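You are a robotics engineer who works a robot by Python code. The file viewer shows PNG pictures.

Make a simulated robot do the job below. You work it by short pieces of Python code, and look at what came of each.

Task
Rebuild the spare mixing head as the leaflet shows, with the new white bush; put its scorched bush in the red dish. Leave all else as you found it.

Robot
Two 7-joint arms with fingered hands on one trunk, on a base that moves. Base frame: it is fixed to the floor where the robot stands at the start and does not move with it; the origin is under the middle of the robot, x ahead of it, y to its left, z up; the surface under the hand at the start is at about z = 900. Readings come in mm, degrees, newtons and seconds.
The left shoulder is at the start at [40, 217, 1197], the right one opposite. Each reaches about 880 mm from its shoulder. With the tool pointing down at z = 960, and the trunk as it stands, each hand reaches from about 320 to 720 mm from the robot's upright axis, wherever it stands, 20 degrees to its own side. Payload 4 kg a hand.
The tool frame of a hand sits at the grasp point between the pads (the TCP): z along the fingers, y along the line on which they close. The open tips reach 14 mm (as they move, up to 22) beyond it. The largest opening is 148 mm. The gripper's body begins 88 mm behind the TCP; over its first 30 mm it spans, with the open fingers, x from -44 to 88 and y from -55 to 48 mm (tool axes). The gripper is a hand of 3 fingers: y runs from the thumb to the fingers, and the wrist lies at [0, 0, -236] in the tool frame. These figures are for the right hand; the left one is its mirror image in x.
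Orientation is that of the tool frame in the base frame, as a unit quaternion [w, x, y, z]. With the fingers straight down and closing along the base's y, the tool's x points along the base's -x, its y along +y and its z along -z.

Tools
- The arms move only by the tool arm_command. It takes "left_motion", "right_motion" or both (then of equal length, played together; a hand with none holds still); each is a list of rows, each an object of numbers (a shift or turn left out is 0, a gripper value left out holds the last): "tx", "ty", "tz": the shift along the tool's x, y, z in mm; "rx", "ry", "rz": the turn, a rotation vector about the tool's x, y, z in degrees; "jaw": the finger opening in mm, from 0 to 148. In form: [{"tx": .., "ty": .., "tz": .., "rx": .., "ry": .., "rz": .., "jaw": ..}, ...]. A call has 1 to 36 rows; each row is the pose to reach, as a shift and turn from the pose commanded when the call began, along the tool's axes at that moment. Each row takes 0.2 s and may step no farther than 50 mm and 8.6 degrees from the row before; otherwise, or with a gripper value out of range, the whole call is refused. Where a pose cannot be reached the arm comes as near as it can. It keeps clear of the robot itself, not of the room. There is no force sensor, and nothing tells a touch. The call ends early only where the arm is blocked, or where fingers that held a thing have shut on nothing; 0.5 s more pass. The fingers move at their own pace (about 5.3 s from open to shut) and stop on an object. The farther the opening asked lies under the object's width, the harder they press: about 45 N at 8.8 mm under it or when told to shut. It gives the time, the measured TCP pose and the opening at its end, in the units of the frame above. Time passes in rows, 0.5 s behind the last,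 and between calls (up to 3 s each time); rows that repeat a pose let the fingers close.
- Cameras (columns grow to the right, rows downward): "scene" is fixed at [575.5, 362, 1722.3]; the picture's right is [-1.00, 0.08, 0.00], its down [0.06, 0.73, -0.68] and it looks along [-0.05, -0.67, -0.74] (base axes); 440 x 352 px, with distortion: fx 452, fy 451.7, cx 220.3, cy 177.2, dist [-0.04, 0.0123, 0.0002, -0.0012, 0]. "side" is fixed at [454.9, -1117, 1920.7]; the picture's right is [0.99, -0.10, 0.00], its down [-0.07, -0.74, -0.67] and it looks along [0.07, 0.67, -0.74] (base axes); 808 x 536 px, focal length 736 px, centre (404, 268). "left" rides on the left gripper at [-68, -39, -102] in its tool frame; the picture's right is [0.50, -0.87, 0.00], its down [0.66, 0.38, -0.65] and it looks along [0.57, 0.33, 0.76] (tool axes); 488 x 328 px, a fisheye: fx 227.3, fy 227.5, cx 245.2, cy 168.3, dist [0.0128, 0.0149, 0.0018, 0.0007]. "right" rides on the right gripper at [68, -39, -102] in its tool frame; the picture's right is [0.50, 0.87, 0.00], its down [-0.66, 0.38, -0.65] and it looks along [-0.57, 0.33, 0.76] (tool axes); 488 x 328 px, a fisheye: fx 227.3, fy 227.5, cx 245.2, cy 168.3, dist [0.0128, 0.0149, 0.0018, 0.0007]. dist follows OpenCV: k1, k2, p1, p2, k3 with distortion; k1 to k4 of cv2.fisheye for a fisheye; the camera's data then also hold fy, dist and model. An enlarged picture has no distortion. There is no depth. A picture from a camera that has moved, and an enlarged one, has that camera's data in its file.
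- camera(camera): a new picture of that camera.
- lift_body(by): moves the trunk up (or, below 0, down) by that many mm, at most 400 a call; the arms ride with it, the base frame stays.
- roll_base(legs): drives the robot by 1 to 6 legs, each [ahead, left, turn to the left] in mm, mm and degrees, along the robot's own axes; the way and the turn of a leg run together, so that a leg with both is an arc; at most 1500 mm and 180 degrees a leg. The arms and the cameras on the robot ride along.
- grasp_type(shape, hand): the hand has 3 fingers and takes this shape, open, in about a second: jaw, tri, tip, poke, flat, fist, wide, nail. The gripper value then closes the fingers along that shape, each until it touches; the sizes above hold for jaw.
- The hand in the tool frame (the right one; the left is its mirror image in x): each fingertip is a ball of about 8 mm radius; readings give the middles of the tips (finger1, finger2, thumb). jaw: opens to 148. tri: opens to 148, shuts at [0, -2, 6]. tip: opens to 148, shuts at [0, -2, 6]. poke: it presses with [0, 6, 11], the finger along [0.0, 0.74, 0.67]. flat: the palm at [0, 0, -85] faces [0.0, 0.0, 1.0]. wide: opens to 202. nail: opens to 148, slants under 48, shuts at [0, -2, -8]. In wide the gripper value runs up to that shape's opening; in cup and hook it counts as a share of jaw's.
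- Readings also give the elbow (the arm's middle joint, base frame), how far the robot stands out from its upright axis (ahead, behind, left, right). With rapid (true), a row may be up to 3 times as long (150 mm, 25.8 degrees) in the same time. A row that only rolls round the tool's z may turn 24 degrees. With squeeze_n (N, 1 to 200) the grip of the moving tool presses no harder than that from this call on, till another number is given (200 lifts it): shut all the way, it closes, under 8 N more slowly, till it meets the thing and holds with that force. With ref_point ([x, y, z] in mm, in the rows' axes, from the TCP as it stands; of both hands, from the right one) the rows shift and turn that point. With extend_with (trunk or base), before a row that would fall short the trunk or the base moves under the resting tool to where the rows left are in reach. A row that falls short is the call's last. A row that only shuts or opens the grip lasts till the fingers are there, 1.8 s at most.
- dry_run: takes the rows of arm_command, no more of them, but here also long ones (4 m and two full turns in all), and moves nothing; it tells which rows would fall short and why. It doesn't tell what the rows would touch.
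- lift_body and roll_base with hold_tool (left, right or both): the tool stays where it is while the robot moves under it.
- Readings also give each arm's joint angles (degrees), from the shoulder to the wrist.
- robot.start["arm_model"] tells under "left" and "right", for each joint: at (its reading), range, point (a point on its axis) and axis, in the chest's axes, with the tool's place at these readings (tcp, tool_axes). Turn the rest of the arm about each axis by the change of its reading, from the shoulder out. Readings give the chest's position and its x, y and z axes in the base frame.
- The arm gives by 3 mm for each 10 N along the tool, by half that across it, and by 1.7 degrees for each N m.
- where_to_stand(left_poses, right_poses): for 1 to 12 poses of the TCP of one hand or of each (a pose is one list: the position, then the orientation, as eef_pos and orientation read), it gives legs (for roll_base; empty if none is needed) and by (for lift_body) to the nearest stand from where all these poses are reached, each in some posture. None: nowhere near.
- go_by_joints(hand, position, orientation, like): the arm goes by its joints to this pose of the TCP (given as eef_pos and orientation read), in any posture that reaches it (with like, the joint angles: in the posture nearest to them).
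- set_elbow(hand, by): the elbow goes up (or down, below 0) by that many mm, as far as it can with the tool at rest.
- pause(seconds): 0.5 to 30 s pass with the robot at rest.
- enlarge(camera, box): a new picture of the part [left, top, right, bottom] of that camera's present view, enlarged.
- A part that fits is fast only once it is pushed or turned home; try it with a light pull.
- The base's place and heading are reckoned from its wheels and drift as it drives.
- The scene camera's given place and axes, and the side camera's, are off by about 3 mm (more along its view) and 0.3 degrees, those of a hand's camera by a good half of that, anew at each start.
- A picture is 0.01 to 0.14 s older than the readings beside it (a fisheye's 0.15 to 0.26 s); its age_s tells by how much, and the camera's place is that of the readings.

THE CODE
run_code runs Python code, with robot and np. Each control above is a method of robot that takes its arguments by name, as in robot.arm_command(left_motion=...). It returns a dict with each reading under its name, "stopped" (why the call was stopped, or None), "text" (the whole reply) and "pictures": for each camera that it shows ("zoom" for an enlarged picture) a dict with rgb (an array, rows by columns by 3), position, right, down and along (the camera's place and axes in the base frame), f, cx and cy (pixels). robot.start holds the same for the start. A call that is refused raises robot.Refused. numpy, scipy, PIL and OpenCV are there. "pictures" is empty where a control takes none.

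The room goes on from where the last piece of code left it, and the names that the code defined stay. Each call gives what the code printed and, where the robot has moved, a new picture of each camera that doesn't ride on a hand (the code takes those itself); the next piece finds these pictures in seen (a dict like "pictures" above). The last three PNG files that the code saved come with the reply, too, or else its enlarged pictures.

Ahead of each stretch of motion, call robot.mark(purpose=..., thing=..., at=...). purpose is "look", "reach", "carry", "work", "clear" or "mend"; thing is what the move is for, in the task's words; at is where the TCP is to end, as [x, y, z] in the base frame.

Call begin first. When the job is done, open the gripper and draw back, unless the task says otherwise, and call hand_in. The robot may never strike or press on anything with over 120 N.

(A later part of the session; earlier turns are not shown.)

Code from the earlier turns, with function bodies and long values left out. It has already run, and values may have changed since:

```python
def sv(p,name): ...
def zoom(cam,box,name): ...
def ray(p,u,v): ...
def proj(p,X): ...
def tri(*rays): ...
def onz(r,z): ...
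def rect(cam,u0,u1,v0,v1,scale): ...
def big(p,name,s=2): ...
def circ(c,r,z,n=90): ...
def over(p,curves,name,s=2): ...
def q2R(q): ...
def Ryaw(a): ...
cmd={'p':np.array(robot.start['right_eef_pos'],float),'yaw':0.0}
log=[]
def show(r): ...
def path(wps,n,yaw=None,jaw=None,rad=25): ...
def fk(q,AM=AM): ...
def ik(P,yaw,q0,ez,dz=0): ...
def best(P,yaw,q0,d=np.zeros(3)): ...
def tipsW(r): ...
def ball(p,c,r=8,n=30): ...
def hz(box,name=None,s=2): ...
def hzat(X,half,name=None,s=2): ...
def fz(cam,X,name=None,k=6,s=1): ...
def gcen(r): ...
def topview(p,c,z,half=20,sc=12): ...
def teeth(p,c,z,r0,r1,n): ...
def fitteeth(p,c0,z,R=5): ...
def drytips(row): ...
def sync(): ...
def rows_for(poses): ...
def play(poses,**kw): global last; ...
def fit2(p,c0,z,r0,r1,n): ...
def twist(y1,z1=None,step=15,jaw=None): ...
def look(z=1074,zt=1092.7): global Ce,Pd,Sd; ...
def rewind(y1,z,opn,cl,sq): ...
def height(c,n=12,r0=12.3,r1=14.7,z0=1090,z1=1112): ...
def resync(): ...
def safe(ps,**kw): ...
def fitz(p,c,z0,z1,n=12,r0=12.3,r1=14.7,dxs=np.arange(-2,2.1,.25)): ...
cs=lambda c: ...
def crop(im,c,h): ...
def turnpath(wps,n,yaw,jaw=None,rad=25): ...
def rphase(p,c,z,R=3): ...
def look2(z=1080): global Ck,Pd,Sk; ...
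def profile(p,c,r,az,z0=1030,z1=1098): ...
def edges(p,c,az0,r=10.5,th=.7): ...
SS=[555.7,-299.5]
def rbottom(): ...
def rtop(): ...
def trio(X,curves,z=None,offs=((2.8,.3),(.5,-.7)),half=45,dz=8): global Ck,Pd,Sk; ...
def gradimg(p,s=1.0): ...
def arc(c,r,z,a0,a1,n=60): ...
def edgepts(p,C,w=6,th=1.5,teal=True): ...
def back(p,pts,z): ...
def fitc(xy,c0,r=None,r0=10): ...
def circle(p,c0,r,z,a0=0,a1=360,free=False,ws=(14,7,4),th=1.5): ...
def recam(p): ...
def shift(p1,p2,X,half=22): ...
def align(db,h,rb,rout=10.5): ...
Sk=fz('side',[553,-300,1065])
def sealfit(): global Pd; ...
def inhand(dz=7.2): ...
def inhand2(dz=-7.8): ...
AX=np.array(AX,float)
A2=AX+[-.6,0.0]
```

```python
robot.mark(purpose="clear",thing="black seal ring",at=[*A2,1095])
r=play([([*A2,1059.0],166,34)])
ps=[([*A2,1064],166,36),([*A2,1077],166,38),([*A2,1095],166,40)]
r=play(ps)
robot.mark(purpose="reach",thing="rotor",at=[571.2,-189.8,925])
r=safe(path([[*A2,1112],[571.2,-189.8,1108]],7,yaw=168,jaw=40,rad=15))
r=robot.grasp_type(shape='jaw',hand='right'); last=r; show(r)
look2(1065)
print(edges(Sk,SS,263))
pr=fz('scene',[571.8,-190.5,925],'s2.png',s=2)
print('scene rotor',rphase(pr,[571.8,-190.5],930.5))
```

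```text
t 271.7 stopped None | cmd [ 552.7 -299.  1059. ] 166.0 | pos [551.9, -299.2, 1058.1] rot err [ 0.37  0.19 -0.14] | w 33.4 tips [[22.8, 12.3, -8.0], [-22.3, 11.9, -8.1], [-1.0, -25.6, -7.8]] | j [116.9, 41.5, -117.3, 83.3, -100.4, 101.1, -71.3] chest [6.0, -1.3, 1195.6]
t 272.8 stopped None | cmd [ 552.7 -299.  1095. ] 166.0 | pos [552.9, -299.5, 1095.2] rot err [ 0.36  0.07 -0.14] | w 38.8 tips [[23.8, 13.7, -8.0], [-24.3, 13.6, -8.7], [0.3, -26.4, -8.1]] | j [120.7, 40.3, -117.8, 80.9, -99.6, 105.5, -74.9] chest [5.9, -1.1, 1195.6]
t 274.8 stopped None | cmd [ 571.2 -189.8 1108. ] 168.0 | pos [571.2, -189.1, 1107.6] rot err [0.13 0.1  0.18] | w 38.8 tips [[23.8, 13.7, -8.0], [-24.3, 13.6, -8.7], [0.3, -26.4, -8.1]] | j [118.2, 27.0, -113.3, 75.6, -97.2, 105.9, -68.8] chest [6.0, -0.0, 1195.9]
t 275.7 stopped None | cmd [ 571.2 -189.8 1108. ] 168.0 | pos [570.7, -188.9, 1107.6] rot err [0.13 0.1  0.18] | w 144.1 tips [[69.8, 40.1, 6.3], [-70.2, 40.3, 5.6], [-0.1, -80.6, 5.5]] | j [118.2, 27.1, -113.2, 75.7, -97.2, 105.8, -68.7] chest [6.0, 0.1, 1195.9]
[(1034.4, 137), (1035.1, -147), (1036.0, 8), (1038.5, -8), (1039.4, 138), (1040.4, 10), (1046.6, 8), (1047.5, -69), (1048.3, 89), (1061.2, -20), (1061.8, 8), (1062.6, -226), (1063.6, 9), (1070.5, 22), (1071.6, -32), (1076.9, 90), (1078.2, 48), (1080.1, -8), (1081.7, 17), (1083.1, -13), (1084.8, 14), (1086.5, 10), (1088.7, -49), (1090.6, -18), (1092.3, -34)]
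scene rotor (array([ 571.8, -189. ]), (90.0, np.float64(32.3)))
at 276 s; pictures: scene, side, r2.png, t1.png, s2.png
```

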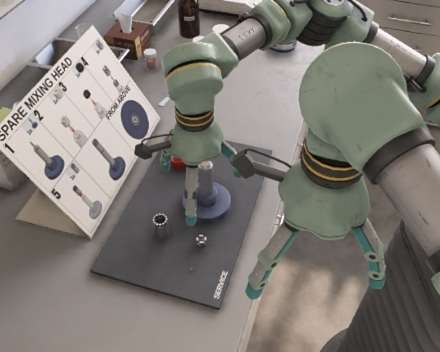

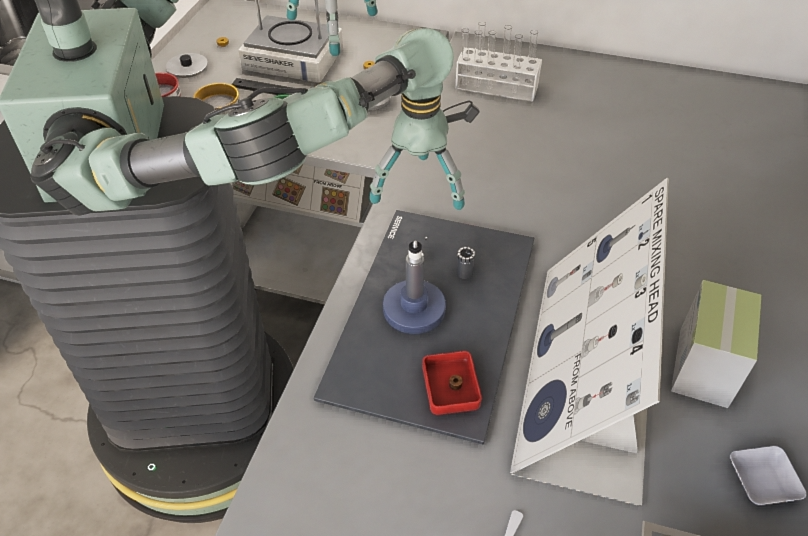

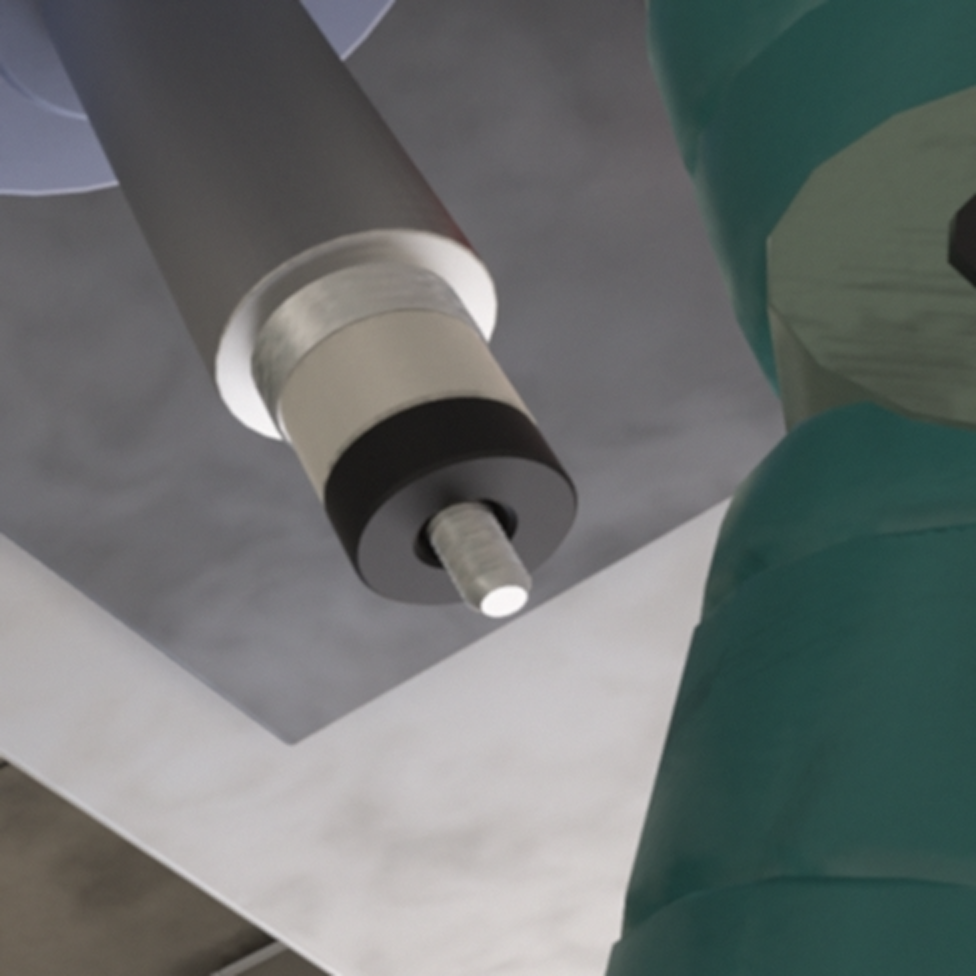

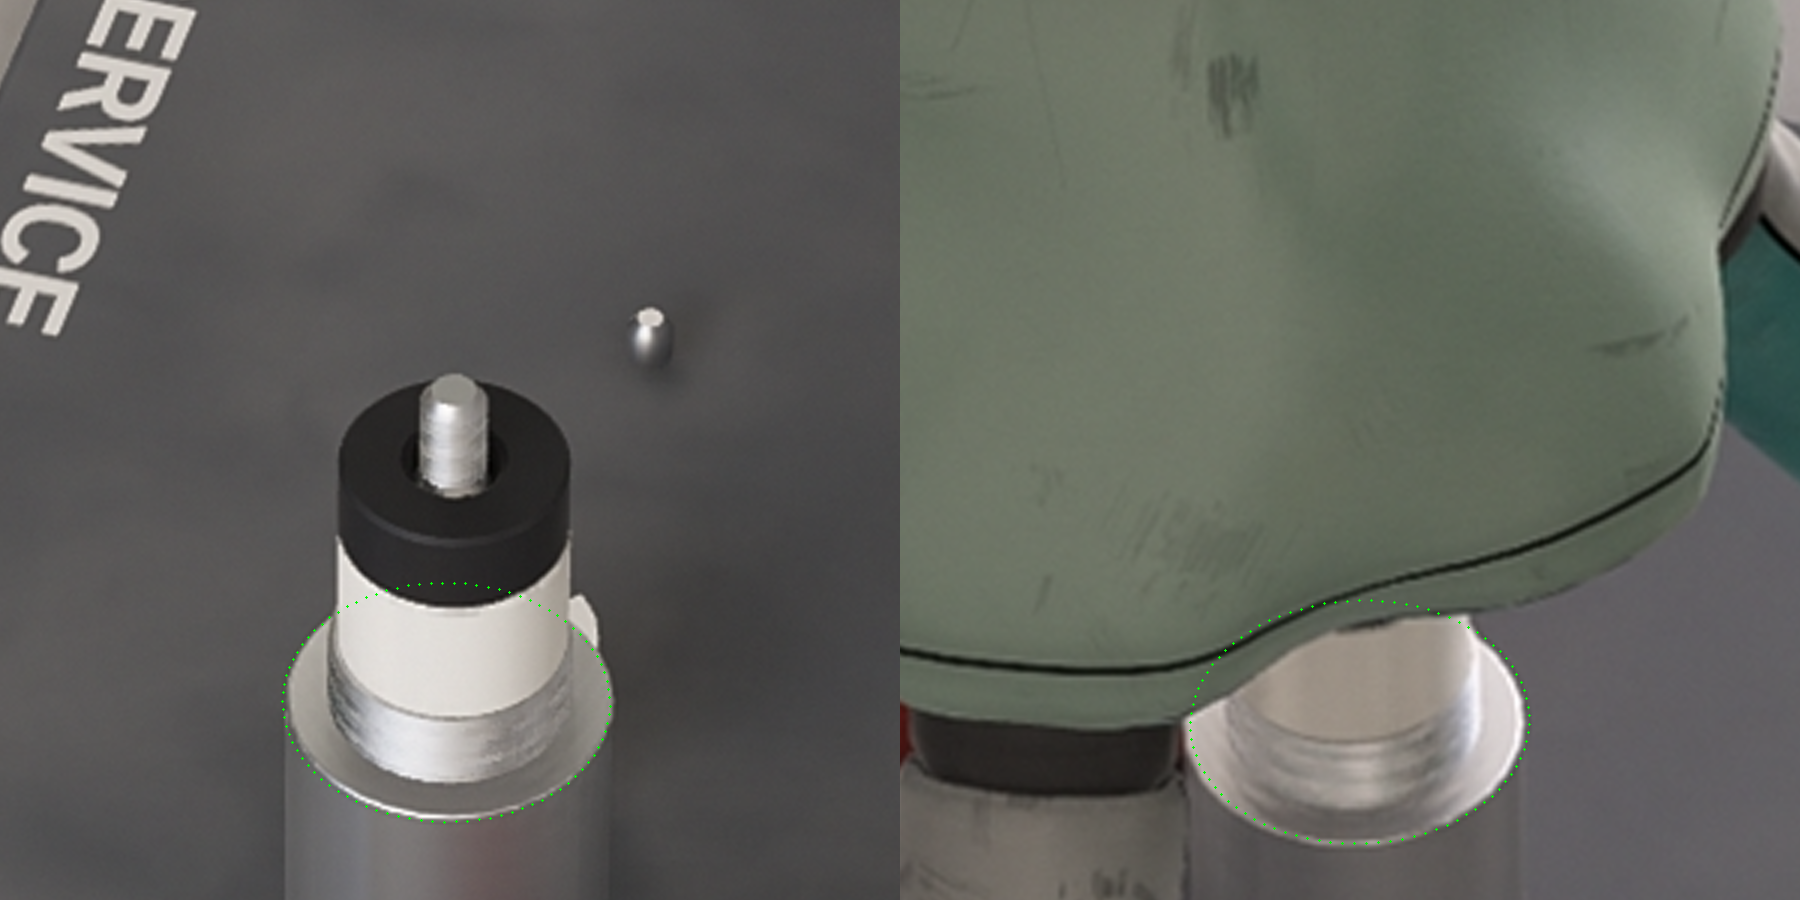

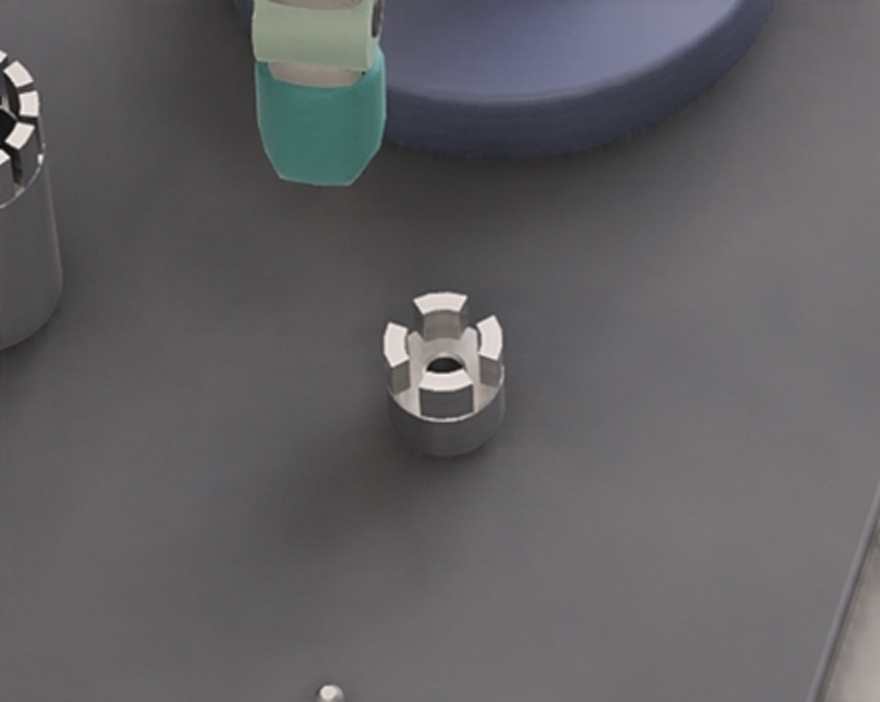

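```python
for i,(p,y,r_) in enumerate(log):
    print(i,r_['t'],np.round(p,1),round(y,1),r_['right_shape'],r_['right_grip_width'],r_['right_eef_pos'])
```

```text
0 4.0 [ 552.5 -289.7 1122. ] 0.0 jaw 51.5 [550.4, -288.9, 1124.1]
1 6.1 [ 440. -410. 1200.] 0.0 jaw 51.3 [439.3, -408.0, 1200.1]
2 14.4 [ 551.  -290.3 1077. ] 0.0 jaw 42.1 [549.2, -290.4, 1076.8]
3 15.8 [ 551.  -290.3 1077. ] 0.0 jaw 25.0 [549.2, -290.6, 1076.3]
4 16.9 [ 551.  -290.3 1081. ] 0.0 jaw 25.2 [549.5, -290.7, 1077.0]
5 18.5 [ 551.  -290.3 1078. ] 40.0 jaw 23.7 [551.3, -290.2, 1077.4]
6 21.0 [ 551.  -290.3 1076. ] 0.0 jaw 38.5 [552.1, -291.4, 1076.0]
7 22.6 [ 551.  -290.3 1076. ] 0.0 jaw 26.0 [550.2, -291.4, 1075.6]
8 24.1 [ 551.  -290.3 1086. ] 0.0 jaw 26.1 [550.4, -292.5, 1076.5]
9 27.2 [ 551.  -290.3 1076.5] 45.0 jaw 25.7 [553.7, -288.5, 1075.1]
10 28.9 [ 553.8 -286.2 1076. ] -25.0 jaw 0.2 [559.8, -286.3, 1085.7]
11 39.5 [ 610. -280. 1076.] 22.5 jaw 0.2 [609.6, -280.1, 1075.6]
12 45.7 [ 549.7 -293.6 1076. ] 240.0 jaw 45.2 [548.6, -292.0, 1075.2]
13 47.1 [ 550.4 -293.8 1076. ] 240.0 jaw 24.6 [549.7, -292.0, 1073.9]
14 49.0 [ 550.4 -293.8 1076. ] 190.0 jaw 24.1 [551.3, -291.6, 1075.0]
15 51.5 [ 550.4 -293.8 1076. ] 85.0 jaw 19.9 [551.3, -295.2, 1077.4]
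16 55.3 [ 552.6 -300.3 1076. ] -70.0 jaw 46.6 [551.6, -301.3, 1076.8]
17 57.0 [ 553.  -299.8 1076. ] -70.0 jaw 28.3 [552.5, -299.7, 1074.7]
18 58.4 [ 553.  -299.8 1076. ] -45.0 jaw 27.8 [552.3, -300.0, 1075.1]
19 60.4 [ 553.  -299.8 1075. ] -19.0 jaw 27.4 [555.1, -299.8, 1075.6]
20 62.6 [ 553.  -299.8 1076.3] 56.0 jaw 28.1 [551.4, -297.1, 1075.8]
21 66.2 [ 553.  -299.8 1077.3] 256.0 jaw 28.2 [551.9, -298.8, 1076.9]
22 71.8 [ 553.  -299.8 1077. ] -74.0 jaw 26.0 [552.3, -299.8, 1077.3]
23 76.4 [ 553.  -299.8 1079.5] 256.0 jaw 25.2 [552.6, -299.2, 1078.4]
24 81.5 [ 553.  -299.8 1078. ] -74.0 jaw 27.3 [551.7, -299.2, 1078.2]
25 85.7 [ 553.  -299.8 1082. ] 256.0 jaw 25.5 [552.2, -299.4, 1079.1]
26 90.8 [ 553.  -299.8 1078.9] -74.0 jaw 25.5 [551.7, -298.4, 1079.1]
27 95.0 [ 553.  -299.8 1082.9] 256.0 jaw 25.2 [552.6, -299.2, 1080.4]
28 100.3 [ 553.  -299.8 1079.8] -74.0 jaw 26.6 [552.5, -300.3, 1080.2]
29 104.5 [ 553.  -299.8 1083.8] 256.0 jaw 26.2 [552.0, -299.7, 1084.8]
30 108.0 [ 553.  -299.8 1146. ] 256.0 jaw 26.3 [551.3, -299.8, 1144.9]
31 109.6 [ 654.6 -222.6  958. ] 236.0 jaw 26.2 [602.6, -262.0, 1144.2]
32 113.2 [ 654.6 -222.6  958. ] 215.0 jaw 26.2 [654.2, -222.1, 958.2]
33 114.2 [ 654.6 -222.6  946. ] 215.0 jaw 26.1 [654.9, -222.8, 947.0]
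34 115.6 [ 654.6 -222.6  946.5] 215.0 jaw 41.3 [654.7, -222.9, 947.4]
35 124.1 [ 553.  -299.8 1085. ] -70.0 jaw 34.4 [553.2, -301.0, 1086.0]
36 125.8 [ 553.2 -299.4 1085.5] -70.0 jaw 18.6 [552.9, -299.6, 1084.6]
37 127.9 [ 553.2 -299.4 1085.5] -25.0 jaw 18.1 [555.8, -300.3, 1085.0]
38 130.3 [ 553.2 -299.4 1086. ] 50.0 jaw 18.1 [555.3, -302.2, 1086.1]
39 132.3 [ 553.2 -299.4 1086. ] 50.0 jaw 32.4 [552.5, -300.3, 1086.7]
40 133.6 [ 553.2 -299.4 1085.5] 50.0 jaw 18.5 [553.1, -300.7, 1085.4]
41 135.2 [ 553.2 -299.4 1085.7] 110.0 jaw 18.5 [554.3, -300.1, 1086.1]
42 137.6 [ 553.2 -299.4 1087. ] 250.0 jaw 18.6 [552.4, -297.0, 1086.3]
43 143.2 [ 553.2 -299.4 1086.1] -72.0 jaw 19.4 [553.9, -299.6, 1085.3]
44 147.3 [ 553.2 -299.4 1089.3] 250.0 jaw 19.5 [553.6, -300.5, 1087.3]
45 152.0 [ 553.2 -299.4 1087. ] -72.0 jaw 19.7 [552.9, -299.1, 1085.9]
46 156.2 [ 553.2 -299.4 1090.8] 250.0 jaw 18.9 [552.4, -300.2, 1089.9]
47 161.4 [ 553.2 -299.4 1087.9] -72.0 jaw 17.0 [551.7, -299.9, 1087.6]
48 165.5 [ 553.2 -299.4 1091.7] 250.0 jaw 16.9 [552.3, -298.5, 1089.3]
49 170.4 [ 553.2 -299.4 1088.8] -72.0 jaw 18.4 [552.3, -299.7, 1089.0]
50 174.6 [ 553.2 -299.4 1092.6] 250.0 jaw 18.4 [552.5, -300.3, 1093.5]
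51 179.3 [ 569.6 -188.3  952. ] 168.0 jaw 18.4 [569.2, -189.2, 952.4]
52 181.0 [ 571.8 -190.5  924. ] 168.0 jaw 18.4 [572.3, -191.1, 924.9]
53 181.5 [ 571.8 -190.5  921.5] 168.0 jaw 18.6 [572.3, -191.3, 924.6]
54 183.4 [ 571.8 -190.5  923. ] 168.0 jaw 30.6 [571.7, -190.2, 924.4]
55 185.0 [ 571.8 -190.5  930. ] 168.0 jaw 35.8 [571.7, -189.3, 930.0]
56 188.6 [ 553.3 -299.  1076. ] 168.0 jaw 33.1 [552.6, -298.6, 1075.9]
57 190.0 [ 553.3 -299.  1076. ] 168.0 jaw 19.5 [554.6, -298.7, 1075.0]
58 191.3 [ 553.3 -299.  1089. ] 168.0 jaw 19.5 [552.7, -298.9, 1089.5]
59 195.8 [ 597.2 -130.2  952. ] 152.0 jaw 18.8 [596.6, -129.7, 951.2]
60 197.4 [ 595.3 -130.6  925.7] 152.0 jaw 18.8 [595.0, -131.2, 926.9]
61 198.5 [ 595.3 -130.6  925.7] 152.0 jaw 32.9 [595.0, -131.2, 927.0]
62 203.0 [ 553.3 -299.  1066. ] 168.0 jaw 33.2 [555.0, -300.9, 1065.0]
63 204.5 [ 553.3 -299.  1066. ] 168.0 jaw 18.7 [554.6, -300.8, 1065.5]
64 205.9 [ 553.3 -299.  1082. ] 168.0 jaw 18.6 [553.1, -299.2, 1081.8]
65 210.5 [ 601.5 -467.   945. ] 151.0 jaw 18.4 [600.8, -466.7, 943.4]
66 211.4 [ 601.5 -467.   934. ] 151.0 jaw 18.4 [602.1, -467.9, 932.4]
67 212.5 [ 601.5 -467.   934. ] 151.0 jaw 27.3 [602.0, -467.7, 932.3]
68 218.2 [573.9 -73.5 948. ] 168.0 jaw 33.4 [573.1, -73.2, 948.7]
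69 220.9 [ 663.8 -117.8  946. ] 168.0 jaw 33.4 [663.2, -118.3, 946.1]
70 222.2 [ 663.6 -115.8  926.5] 168.0 jaw 28.8 [664.0, -116.1, 927.4]
71 223.3 [ 663.6 -115.8  926.5] 168.0 jaw 17.4 [664.0, -116.4, 927.2]
72 228.5 [ 553.3 -299.  1102.5] 168.0 jaw 17.4 [554.5, -297.7, 1102.7]
73 230.3 [ 552.7 -299.  1080. ] 168.0 jaw 17.4 [552.5, -299.6, 1080.1]
74 231.6 [ 553.  -299.  1061.3] 168.0 jaw 17.5 [552.6, -299.4, 1063.4]
75 232.6 [ 553.  -299.  1062.8] 168.0 jaw 31.2 [553.6, -298.5, 1062.7]
76 237.2 [ 595.3 -130.4  940. ] 152.0 jaw 28.5 [596.0, -127.8, 940.4]
77 238.5 [ 595.4 -131.6  924.2] 152.0 jaw 28.5 [595.2, -131.3, 925.4]
78 239.8 [ 595.4 -131.6  924.2] 152.0 jaw 19.1 [594.8, -131.3, 925.2]
79 241.0 [ 595.4 -131.6  936. ] 152.0 jaw 18.9 [595.8, -130.5, 934.8]
80 243.6 [ 553.3 -299.  1101.5] 168.0 jaw 12.0 [596.2, -131.3, 953.9]
81 245.6 [ 595.2 -129.   922.5] 152.0 jaw 28.3 [594.7, -129.0, 924.9]
82 246.6 [ 595.2 -129.   922.5] 152.0 jaw 19.9 [595.1, -129.5, 924.7]
83 248.9 [ 595.2 -129.  1000. ] 152.0 jaw 41.0 [594.3, -129.4, 999.8]
84 256.3 [ 596.3 -129.4  940. ] 152.0 nail 31.6 [595.6, -129.2, 941.2]
85 258.0 [ 596.5 -129.6  909.3] 152.0 nail 32.0 [597.1, -128.5, 910.4]
86 259.2 [ 596.5 -129.6  909.3] 152.0 nail 18.1 [596.3, -128.5, 909.9]
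87 260.4 [ 596.5 -129.6  932. ] 152.0 nail 17.5 [596.8, -129.0, 931.5]
88 267.1 [ 553.3 -299.  1086.5] 166.0 nail 16.8 [552.9, -299.1, 1086.4]
89 268.8 [ 552.7 -299.3 1071. ] 166.0 nail 17.1 [552.5, -298.1, 1071.3]
90 269.9 [ 552.7 -299.  1061.5] 166.0 nail 17.1 [552.7, -299.4, 1062.7]
91 270.5 [ 552.7 -299.  1059. ] 166.0 nail 17.5 [553.4, -298.9, 1059.7]
92 271.7 [ 552.7 -299.  1059. ] 166.0 nail 33.4 [551.9, -299.2, 1058.1]
93 272.8 [ 552.7 -299.  1095. ] 166.0 nail 38.8 [552.9, -299.5, 1095.2]
94 274.8 [ 571.2 -189.8 1108. ] 168.0 nail 38.8 [571.2, -189.1, 1107.6]
at 276 s; pictures: none, as the robot has not moved
```

```python
RC=np.array([571.4,-190.0])
robot.mark(purpose="reach",thing="rotor",at=[*RC,925.2])
r=safe(path([[*RC,950]],21,jaw=32))
Pd=hzat([*RC,925],40); over(Pd,[circ(RC,10.5,909.5),circ(RC,10.5,920.5),circ(RC,3.35,920.5,30)],'r2.png')
print(rphase(Pd,RC,930.5))
az=210+cmd['yaw']
try: print(circle(Pd,RC,10.5,909.7,az-60,az+60,th=.5))
except Exception as e: print(e)
```

```text
t 282.5 stopped None | cmd [ 571.4 -190.   950. ] 168.0 | pos [571.2, -189.0, 949.3] rot err [0.13 0.1  0.18] | w 32.0 tips [[20.1, 12.5, 6.2], [-19.2, 11.5, 5.4], [-0.1, -24.6, 6.3]] | j [102.1, 29.7, -112.9, 82.4, -103.3, 89.2, -55.5] chest [6.1, -0.0, 1195.9]
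(array([ 572.4, -190. ]), (89.3, np.float64(23.6)))
(array([ 572.2 , -190.26]), 0.02, 90)
at 282 s; pictures: scene, side, r2.png
```

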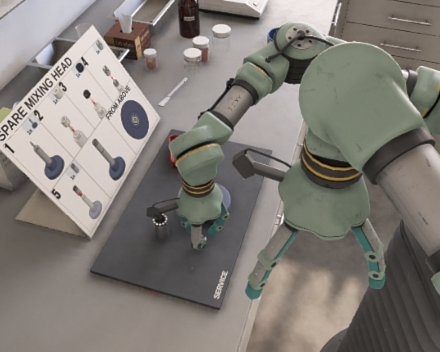

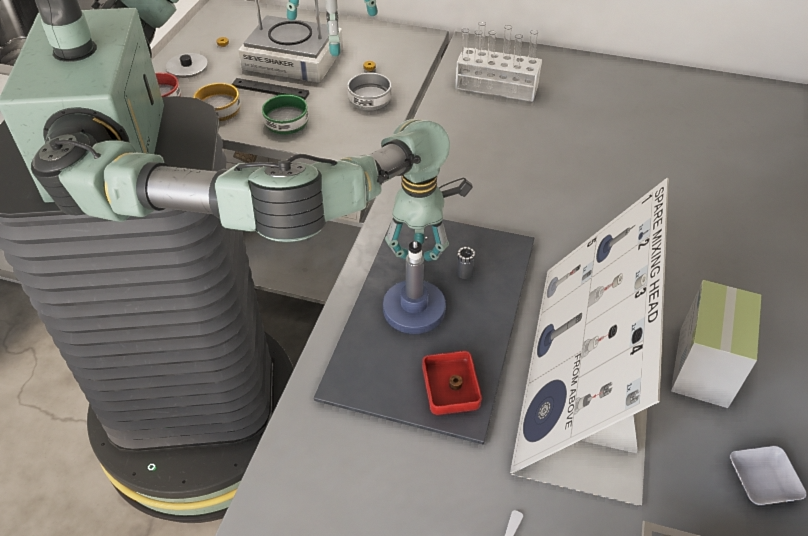

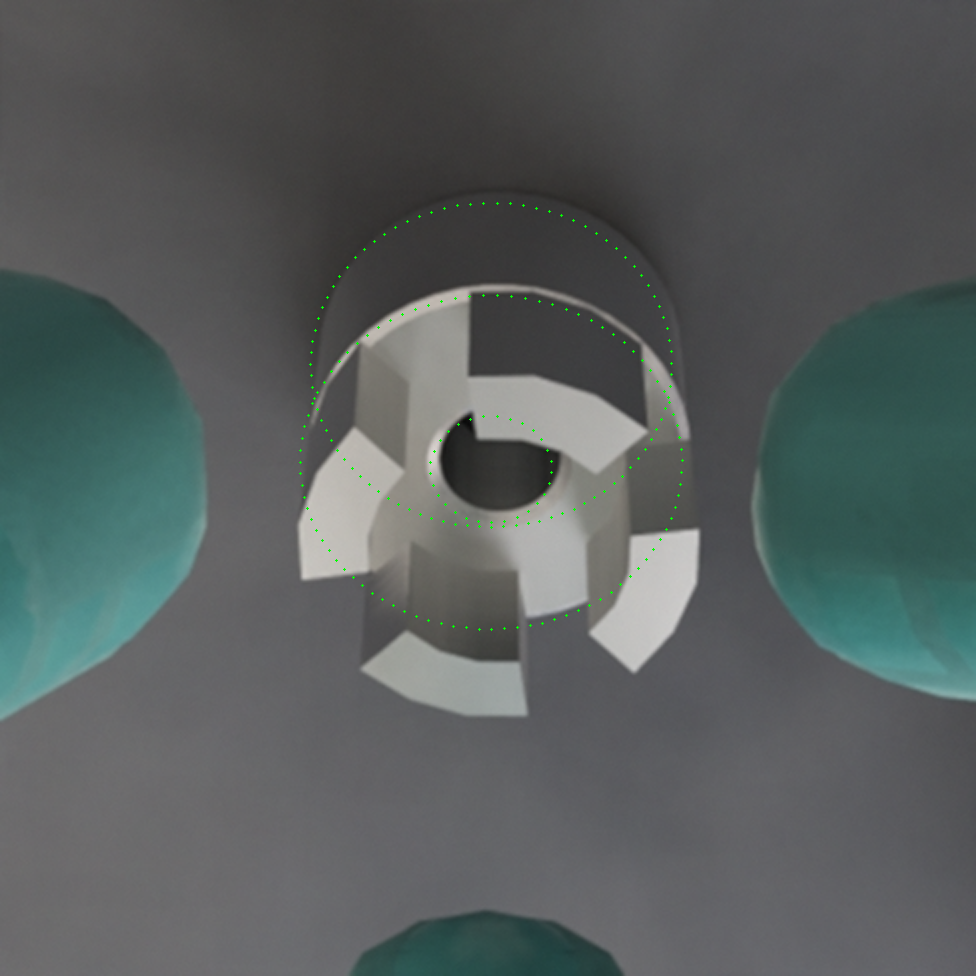

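```python
RC=np.array([571.8,-190.4])
robot.mark(purpose="reach",thing="rotor",at=[*RC,924.5])
r=play(path([[*RC,924.5]],5,jaw=30)+[([*RC,924.5],168,12)],squeeze_n=8); gcen(r)
robot.mark(purpose="carry",thing="rotor",at=[*AX,1091])
r=play([([*RC,z],168,None) for z in (927,932,939,947)]); gcen(r)
Pd=hzat([*RC,940],42); zb=947-15; over(Pd,[circ(RC,10.5,zb),circ(RC,10.5,zb+11),circ(RC,3.35,zb+11,30)],'r2.png')
print(rphase(Pd,RC,zb+21))
try: print(circle(Pd,RC,10.5,zb,az-30,az+30,th=.5))
except Exception as e: print(e)
pr=fz('scene',[*RC,935],'s2.png',s=2)
```

```text
t 284.9 stopped None | cmd [ 571.8 -190.4  924.5] 168.0 | pos [571.9, -189.7, 923.4] rot err [0.24 0.09 0.18] | w 17.8 tips [[14.2, 7.2, 5.3], [-14.0, 9.0, 5.1], [0.5, -14.9, 5.0]] | j [99.4, 29.6, -113.0, 82.2, -104.3, 86.7, -54.2] chest [6.1, 0.1, 1195.9]
grip centre (tool) [-0.36  0.93] dia 15.7 z 5.13
t 286.2 stopped None | cmd [ 571.8 -190.4  947. ] 168.0 | pos [570.1, -188.9, 946.9] rot err [0.13 0.1  0.18] | w 17.8 tips [[14.0, 8.4, 4.4], [-14.0, 9.0, 5.1], [0.0, -16.1, 4.5]] | j [101.8, 29.8, -112.8, 82.8, -103.5, 88.9, -55.0] chest [6.0, -0.0, 1195.9]
grip centre (tool) [-0.18  0.25] dia 16.71 z 4.67
(array([ 571.8, -190.4]), (1.5, np.float64(26.8)))
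(array([ 571.47, -190.31]), 0.02, 87)
at 286 s; pictures: scene, side, r2.png, s2.png
```

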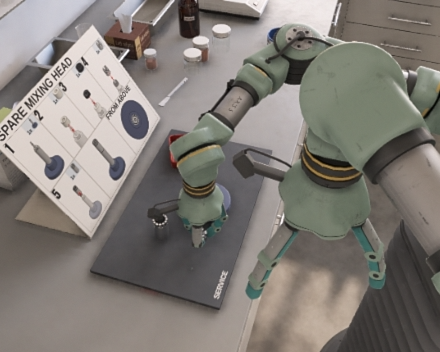

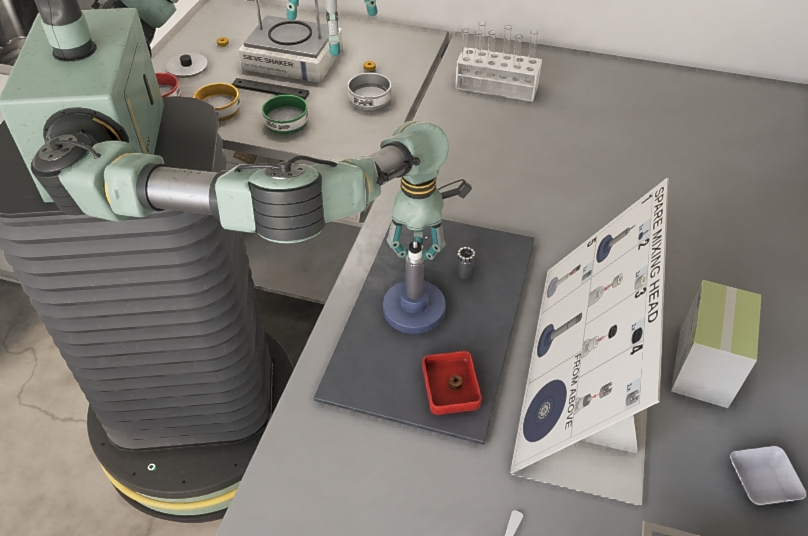

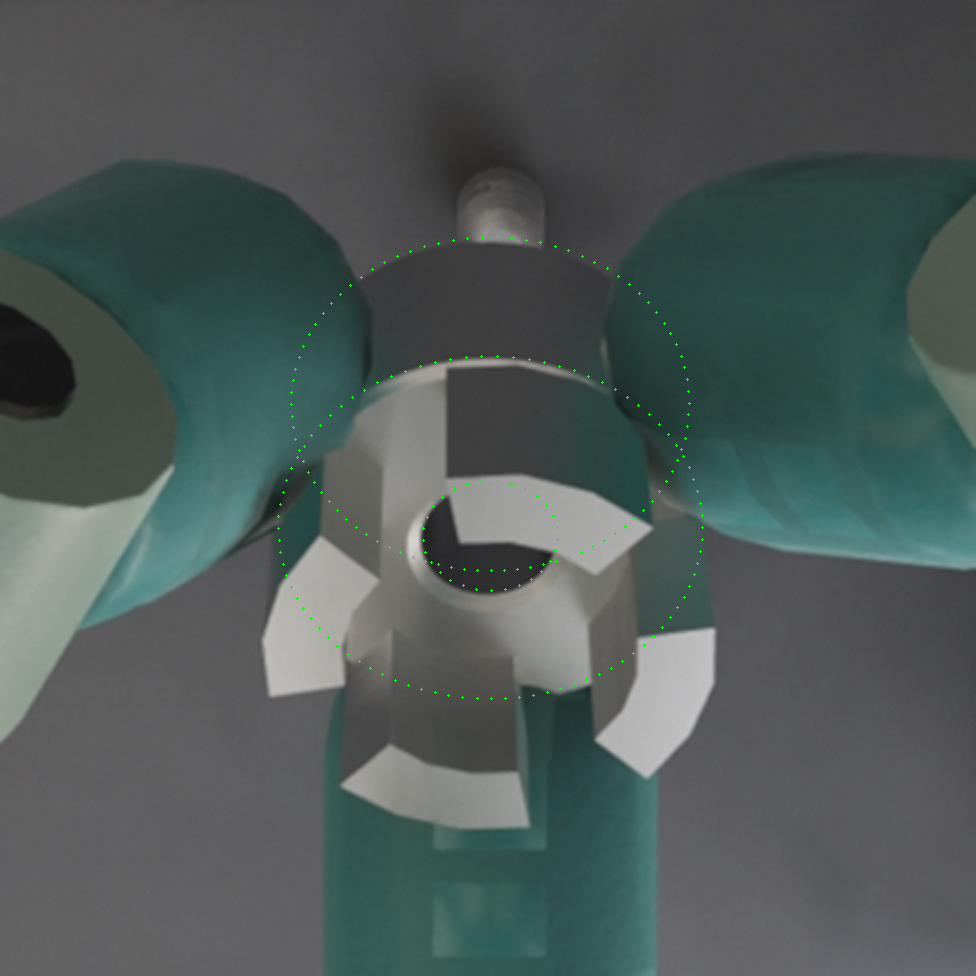

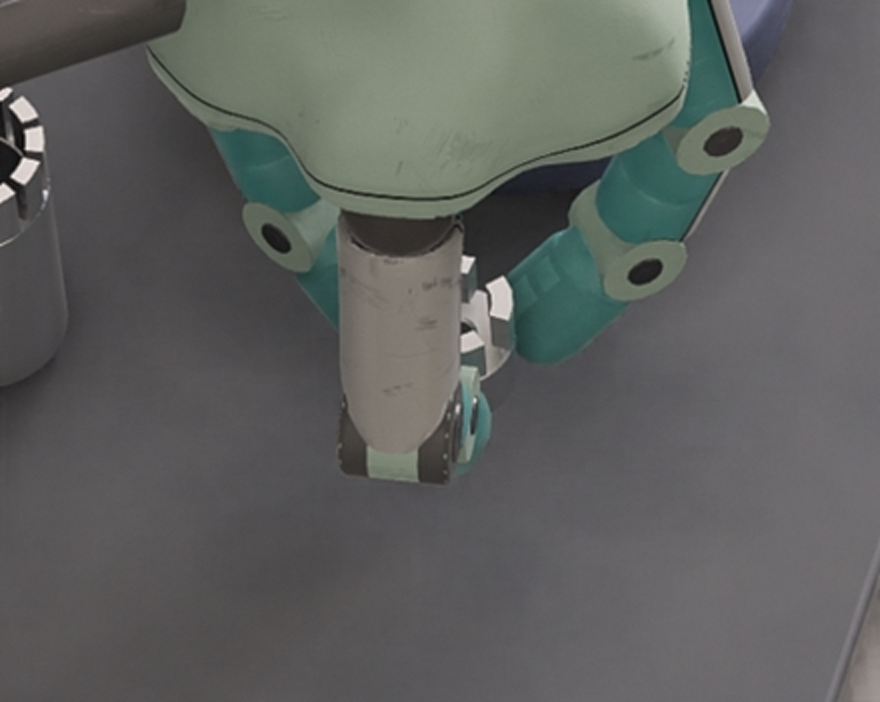

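```python
robot.mark(purpose="carry",thing="rotor",at=[*AX,1101])
A3=np.array([553.0,-299.0])
ps=turnpath([[*RC,1112],[*A3,1112],[*A3,1101]],20,248,rad=45)
print([ (np.round(p).tolist(),round(y)) for p,y,j in ps])
r=safe(ps); gcen(r)
o=align(15,11,3.35)
```

```text
[([572.0, -190.0, 949.0], 169), ([572.0, -190.0, 953.0], 172), ([572.0, -190.0, 961.0], 177), ([572.0, -190.0, 972.0], 181), ([572.0, -190.0, 986.0], 186), ([572.0, -190.0, 1002.0], 190), ([572.0, -190.0, 1019.0], 195), ([572.0, -190.0, 1039.0], 199), ([572.0, -190.0, 1059.0], 204), ([572.0, -191.0, 1079.0], 208), ([570.0, -199.0, 1098.0], 212), ([567.0, -216.0, 1109.0], 217), ([564.0, -234.0, 1112.0], 221), ([561.0, -252.0, 1112.0], 226), ([558.0, -267.0, 1112.0], 230), ([556.0, -281.0, 1111.0], 235), ([554.0, -291.0, 1110.0], 239), ([553.0, -299.0, 1107.0], 244), ([553.0, -299.0, 1103.0], 247), ([553.0, -299.0, 1101.0], 248)]
t 290.7 stopped None | cmd [ 553. -299. 1101.] 248.0 | pos [552.0, -298.6, 1101.6] rot err [ 0.16  0.38 -0.17] | w 18.0 tips [[13.1, 8.6, 5.3], [-14.0, 9.0, 5.1], [-0.6, -15.5, 6.4]] | j [122.5, 39.3, -120.5, 80.1, -97.2, 104.6, -157.5] chest [5.3, -1.7, 1194.3]
grip centre (tool) [-0.57  0.43] dia 15.86 z 5.6
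hand shoulder (array([ 552.73, -298.39]), 0.03, 56)
hand bottom (array([ 552.77, -299.49]), 0.03, 89)
hand bore (array([ 552.8 , -298.93]), 0.17, 74)
side shoulder (array([ 556.11, -299.37]), 0.13, 83)
side bottom (array([ 554.5 , -298.06]), 0.29, 37)
side bore (array([ 556.35, -299.52]), 0.2, 45)
at 291 s; pictures: scene, side, r2.png, t1.png
```

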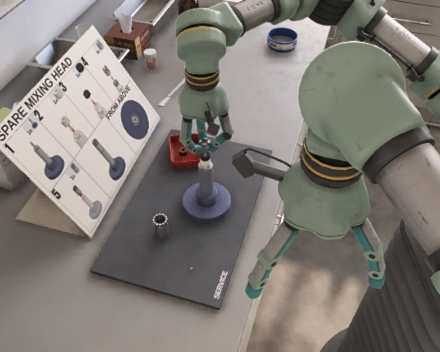

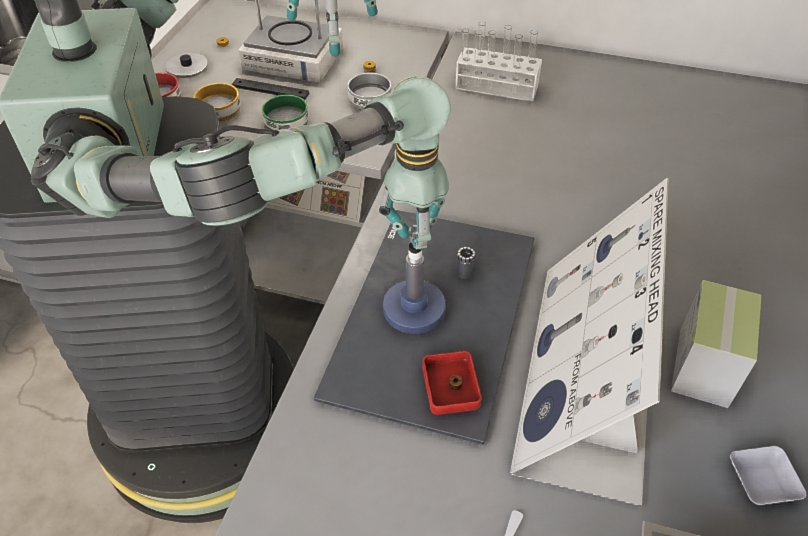

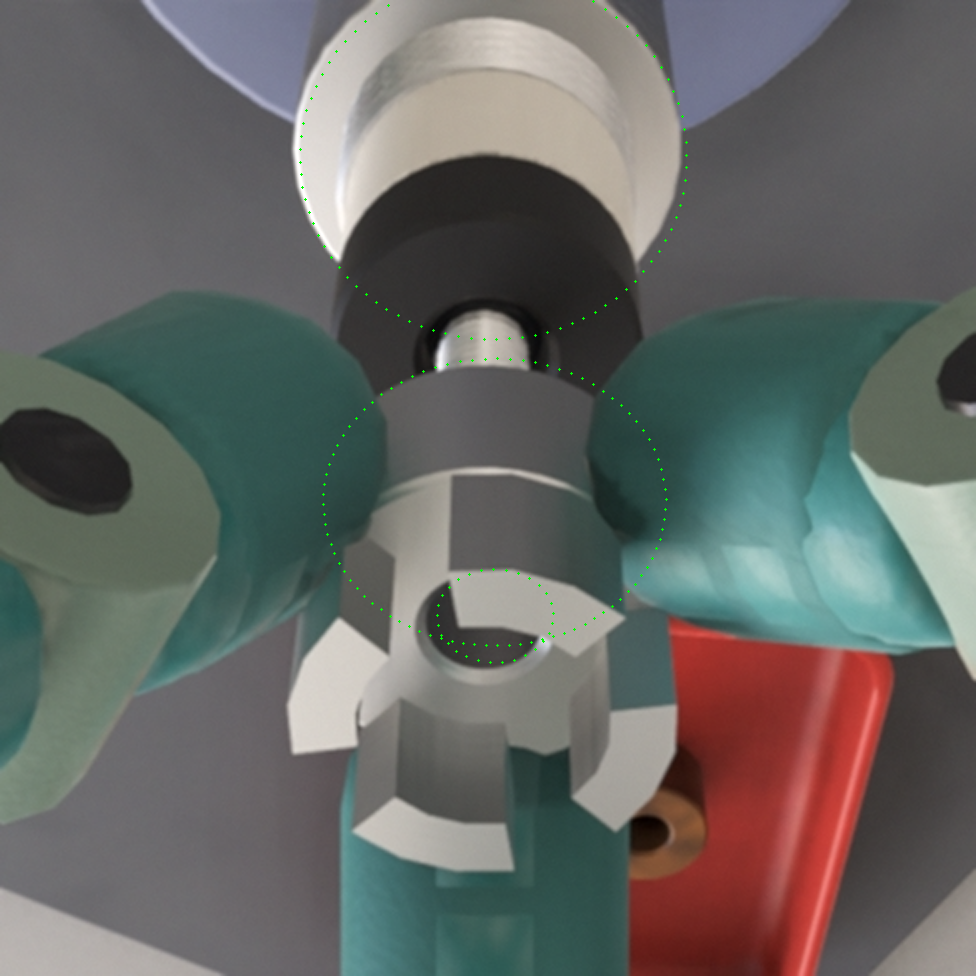

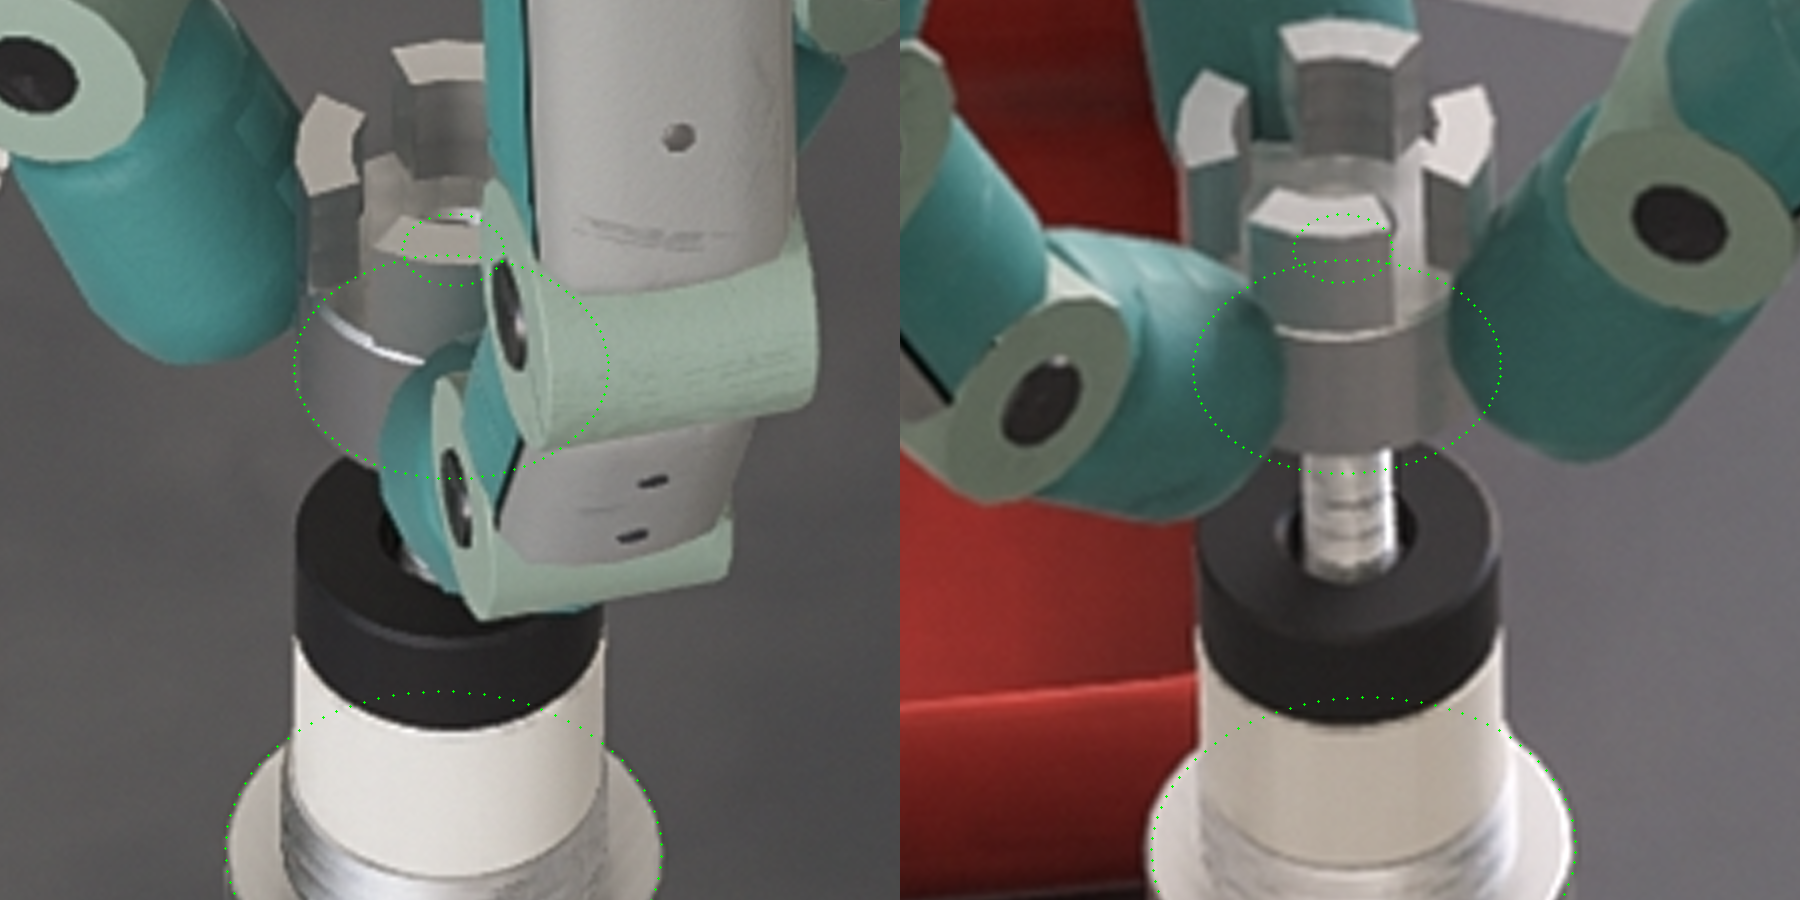

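```python
A3=np.array([553.0,-298.9])
robot.mark(purpose="carry",thing="rotor",at=[*A3,1088.6])
r=play([([*A3,z],248,None) for z in (1099.5,1097,1094.5,1092.3,1090.5,1089.3,1088.6)]); gcen(r)
look2(1080); print(rbottom(),rtop(),rphase(Pd,AX,1096.3))
```

```text
t 292.2 stopped None | cmd [ 553.  -298.9 1088.6] 248.0 | pos [553.1, -298.6, 1090.2] rot err [ 0.16  0.38 -0.27] | w 18.0 tips [[13.7, 7.2, 5.0], [-14.0, 9.0, 5.1], [-0.6, -15.5, 6.4]] | j [121.3, 39.7, -120.3, 80.9, -97.5, 103.2, -156.2] chest [5.3, -1.6, 1194.3]
grip centre (tool) [-0.65  0.39] dia 15.77 z 5.5
([(1074.6, 85)], []) (1095.4, 0.5) (array([ 552.8, -297.5]), (80.8, np.float64(25.9)))
at 292 s; pictures: scene, side, r2.png, t1.png
```

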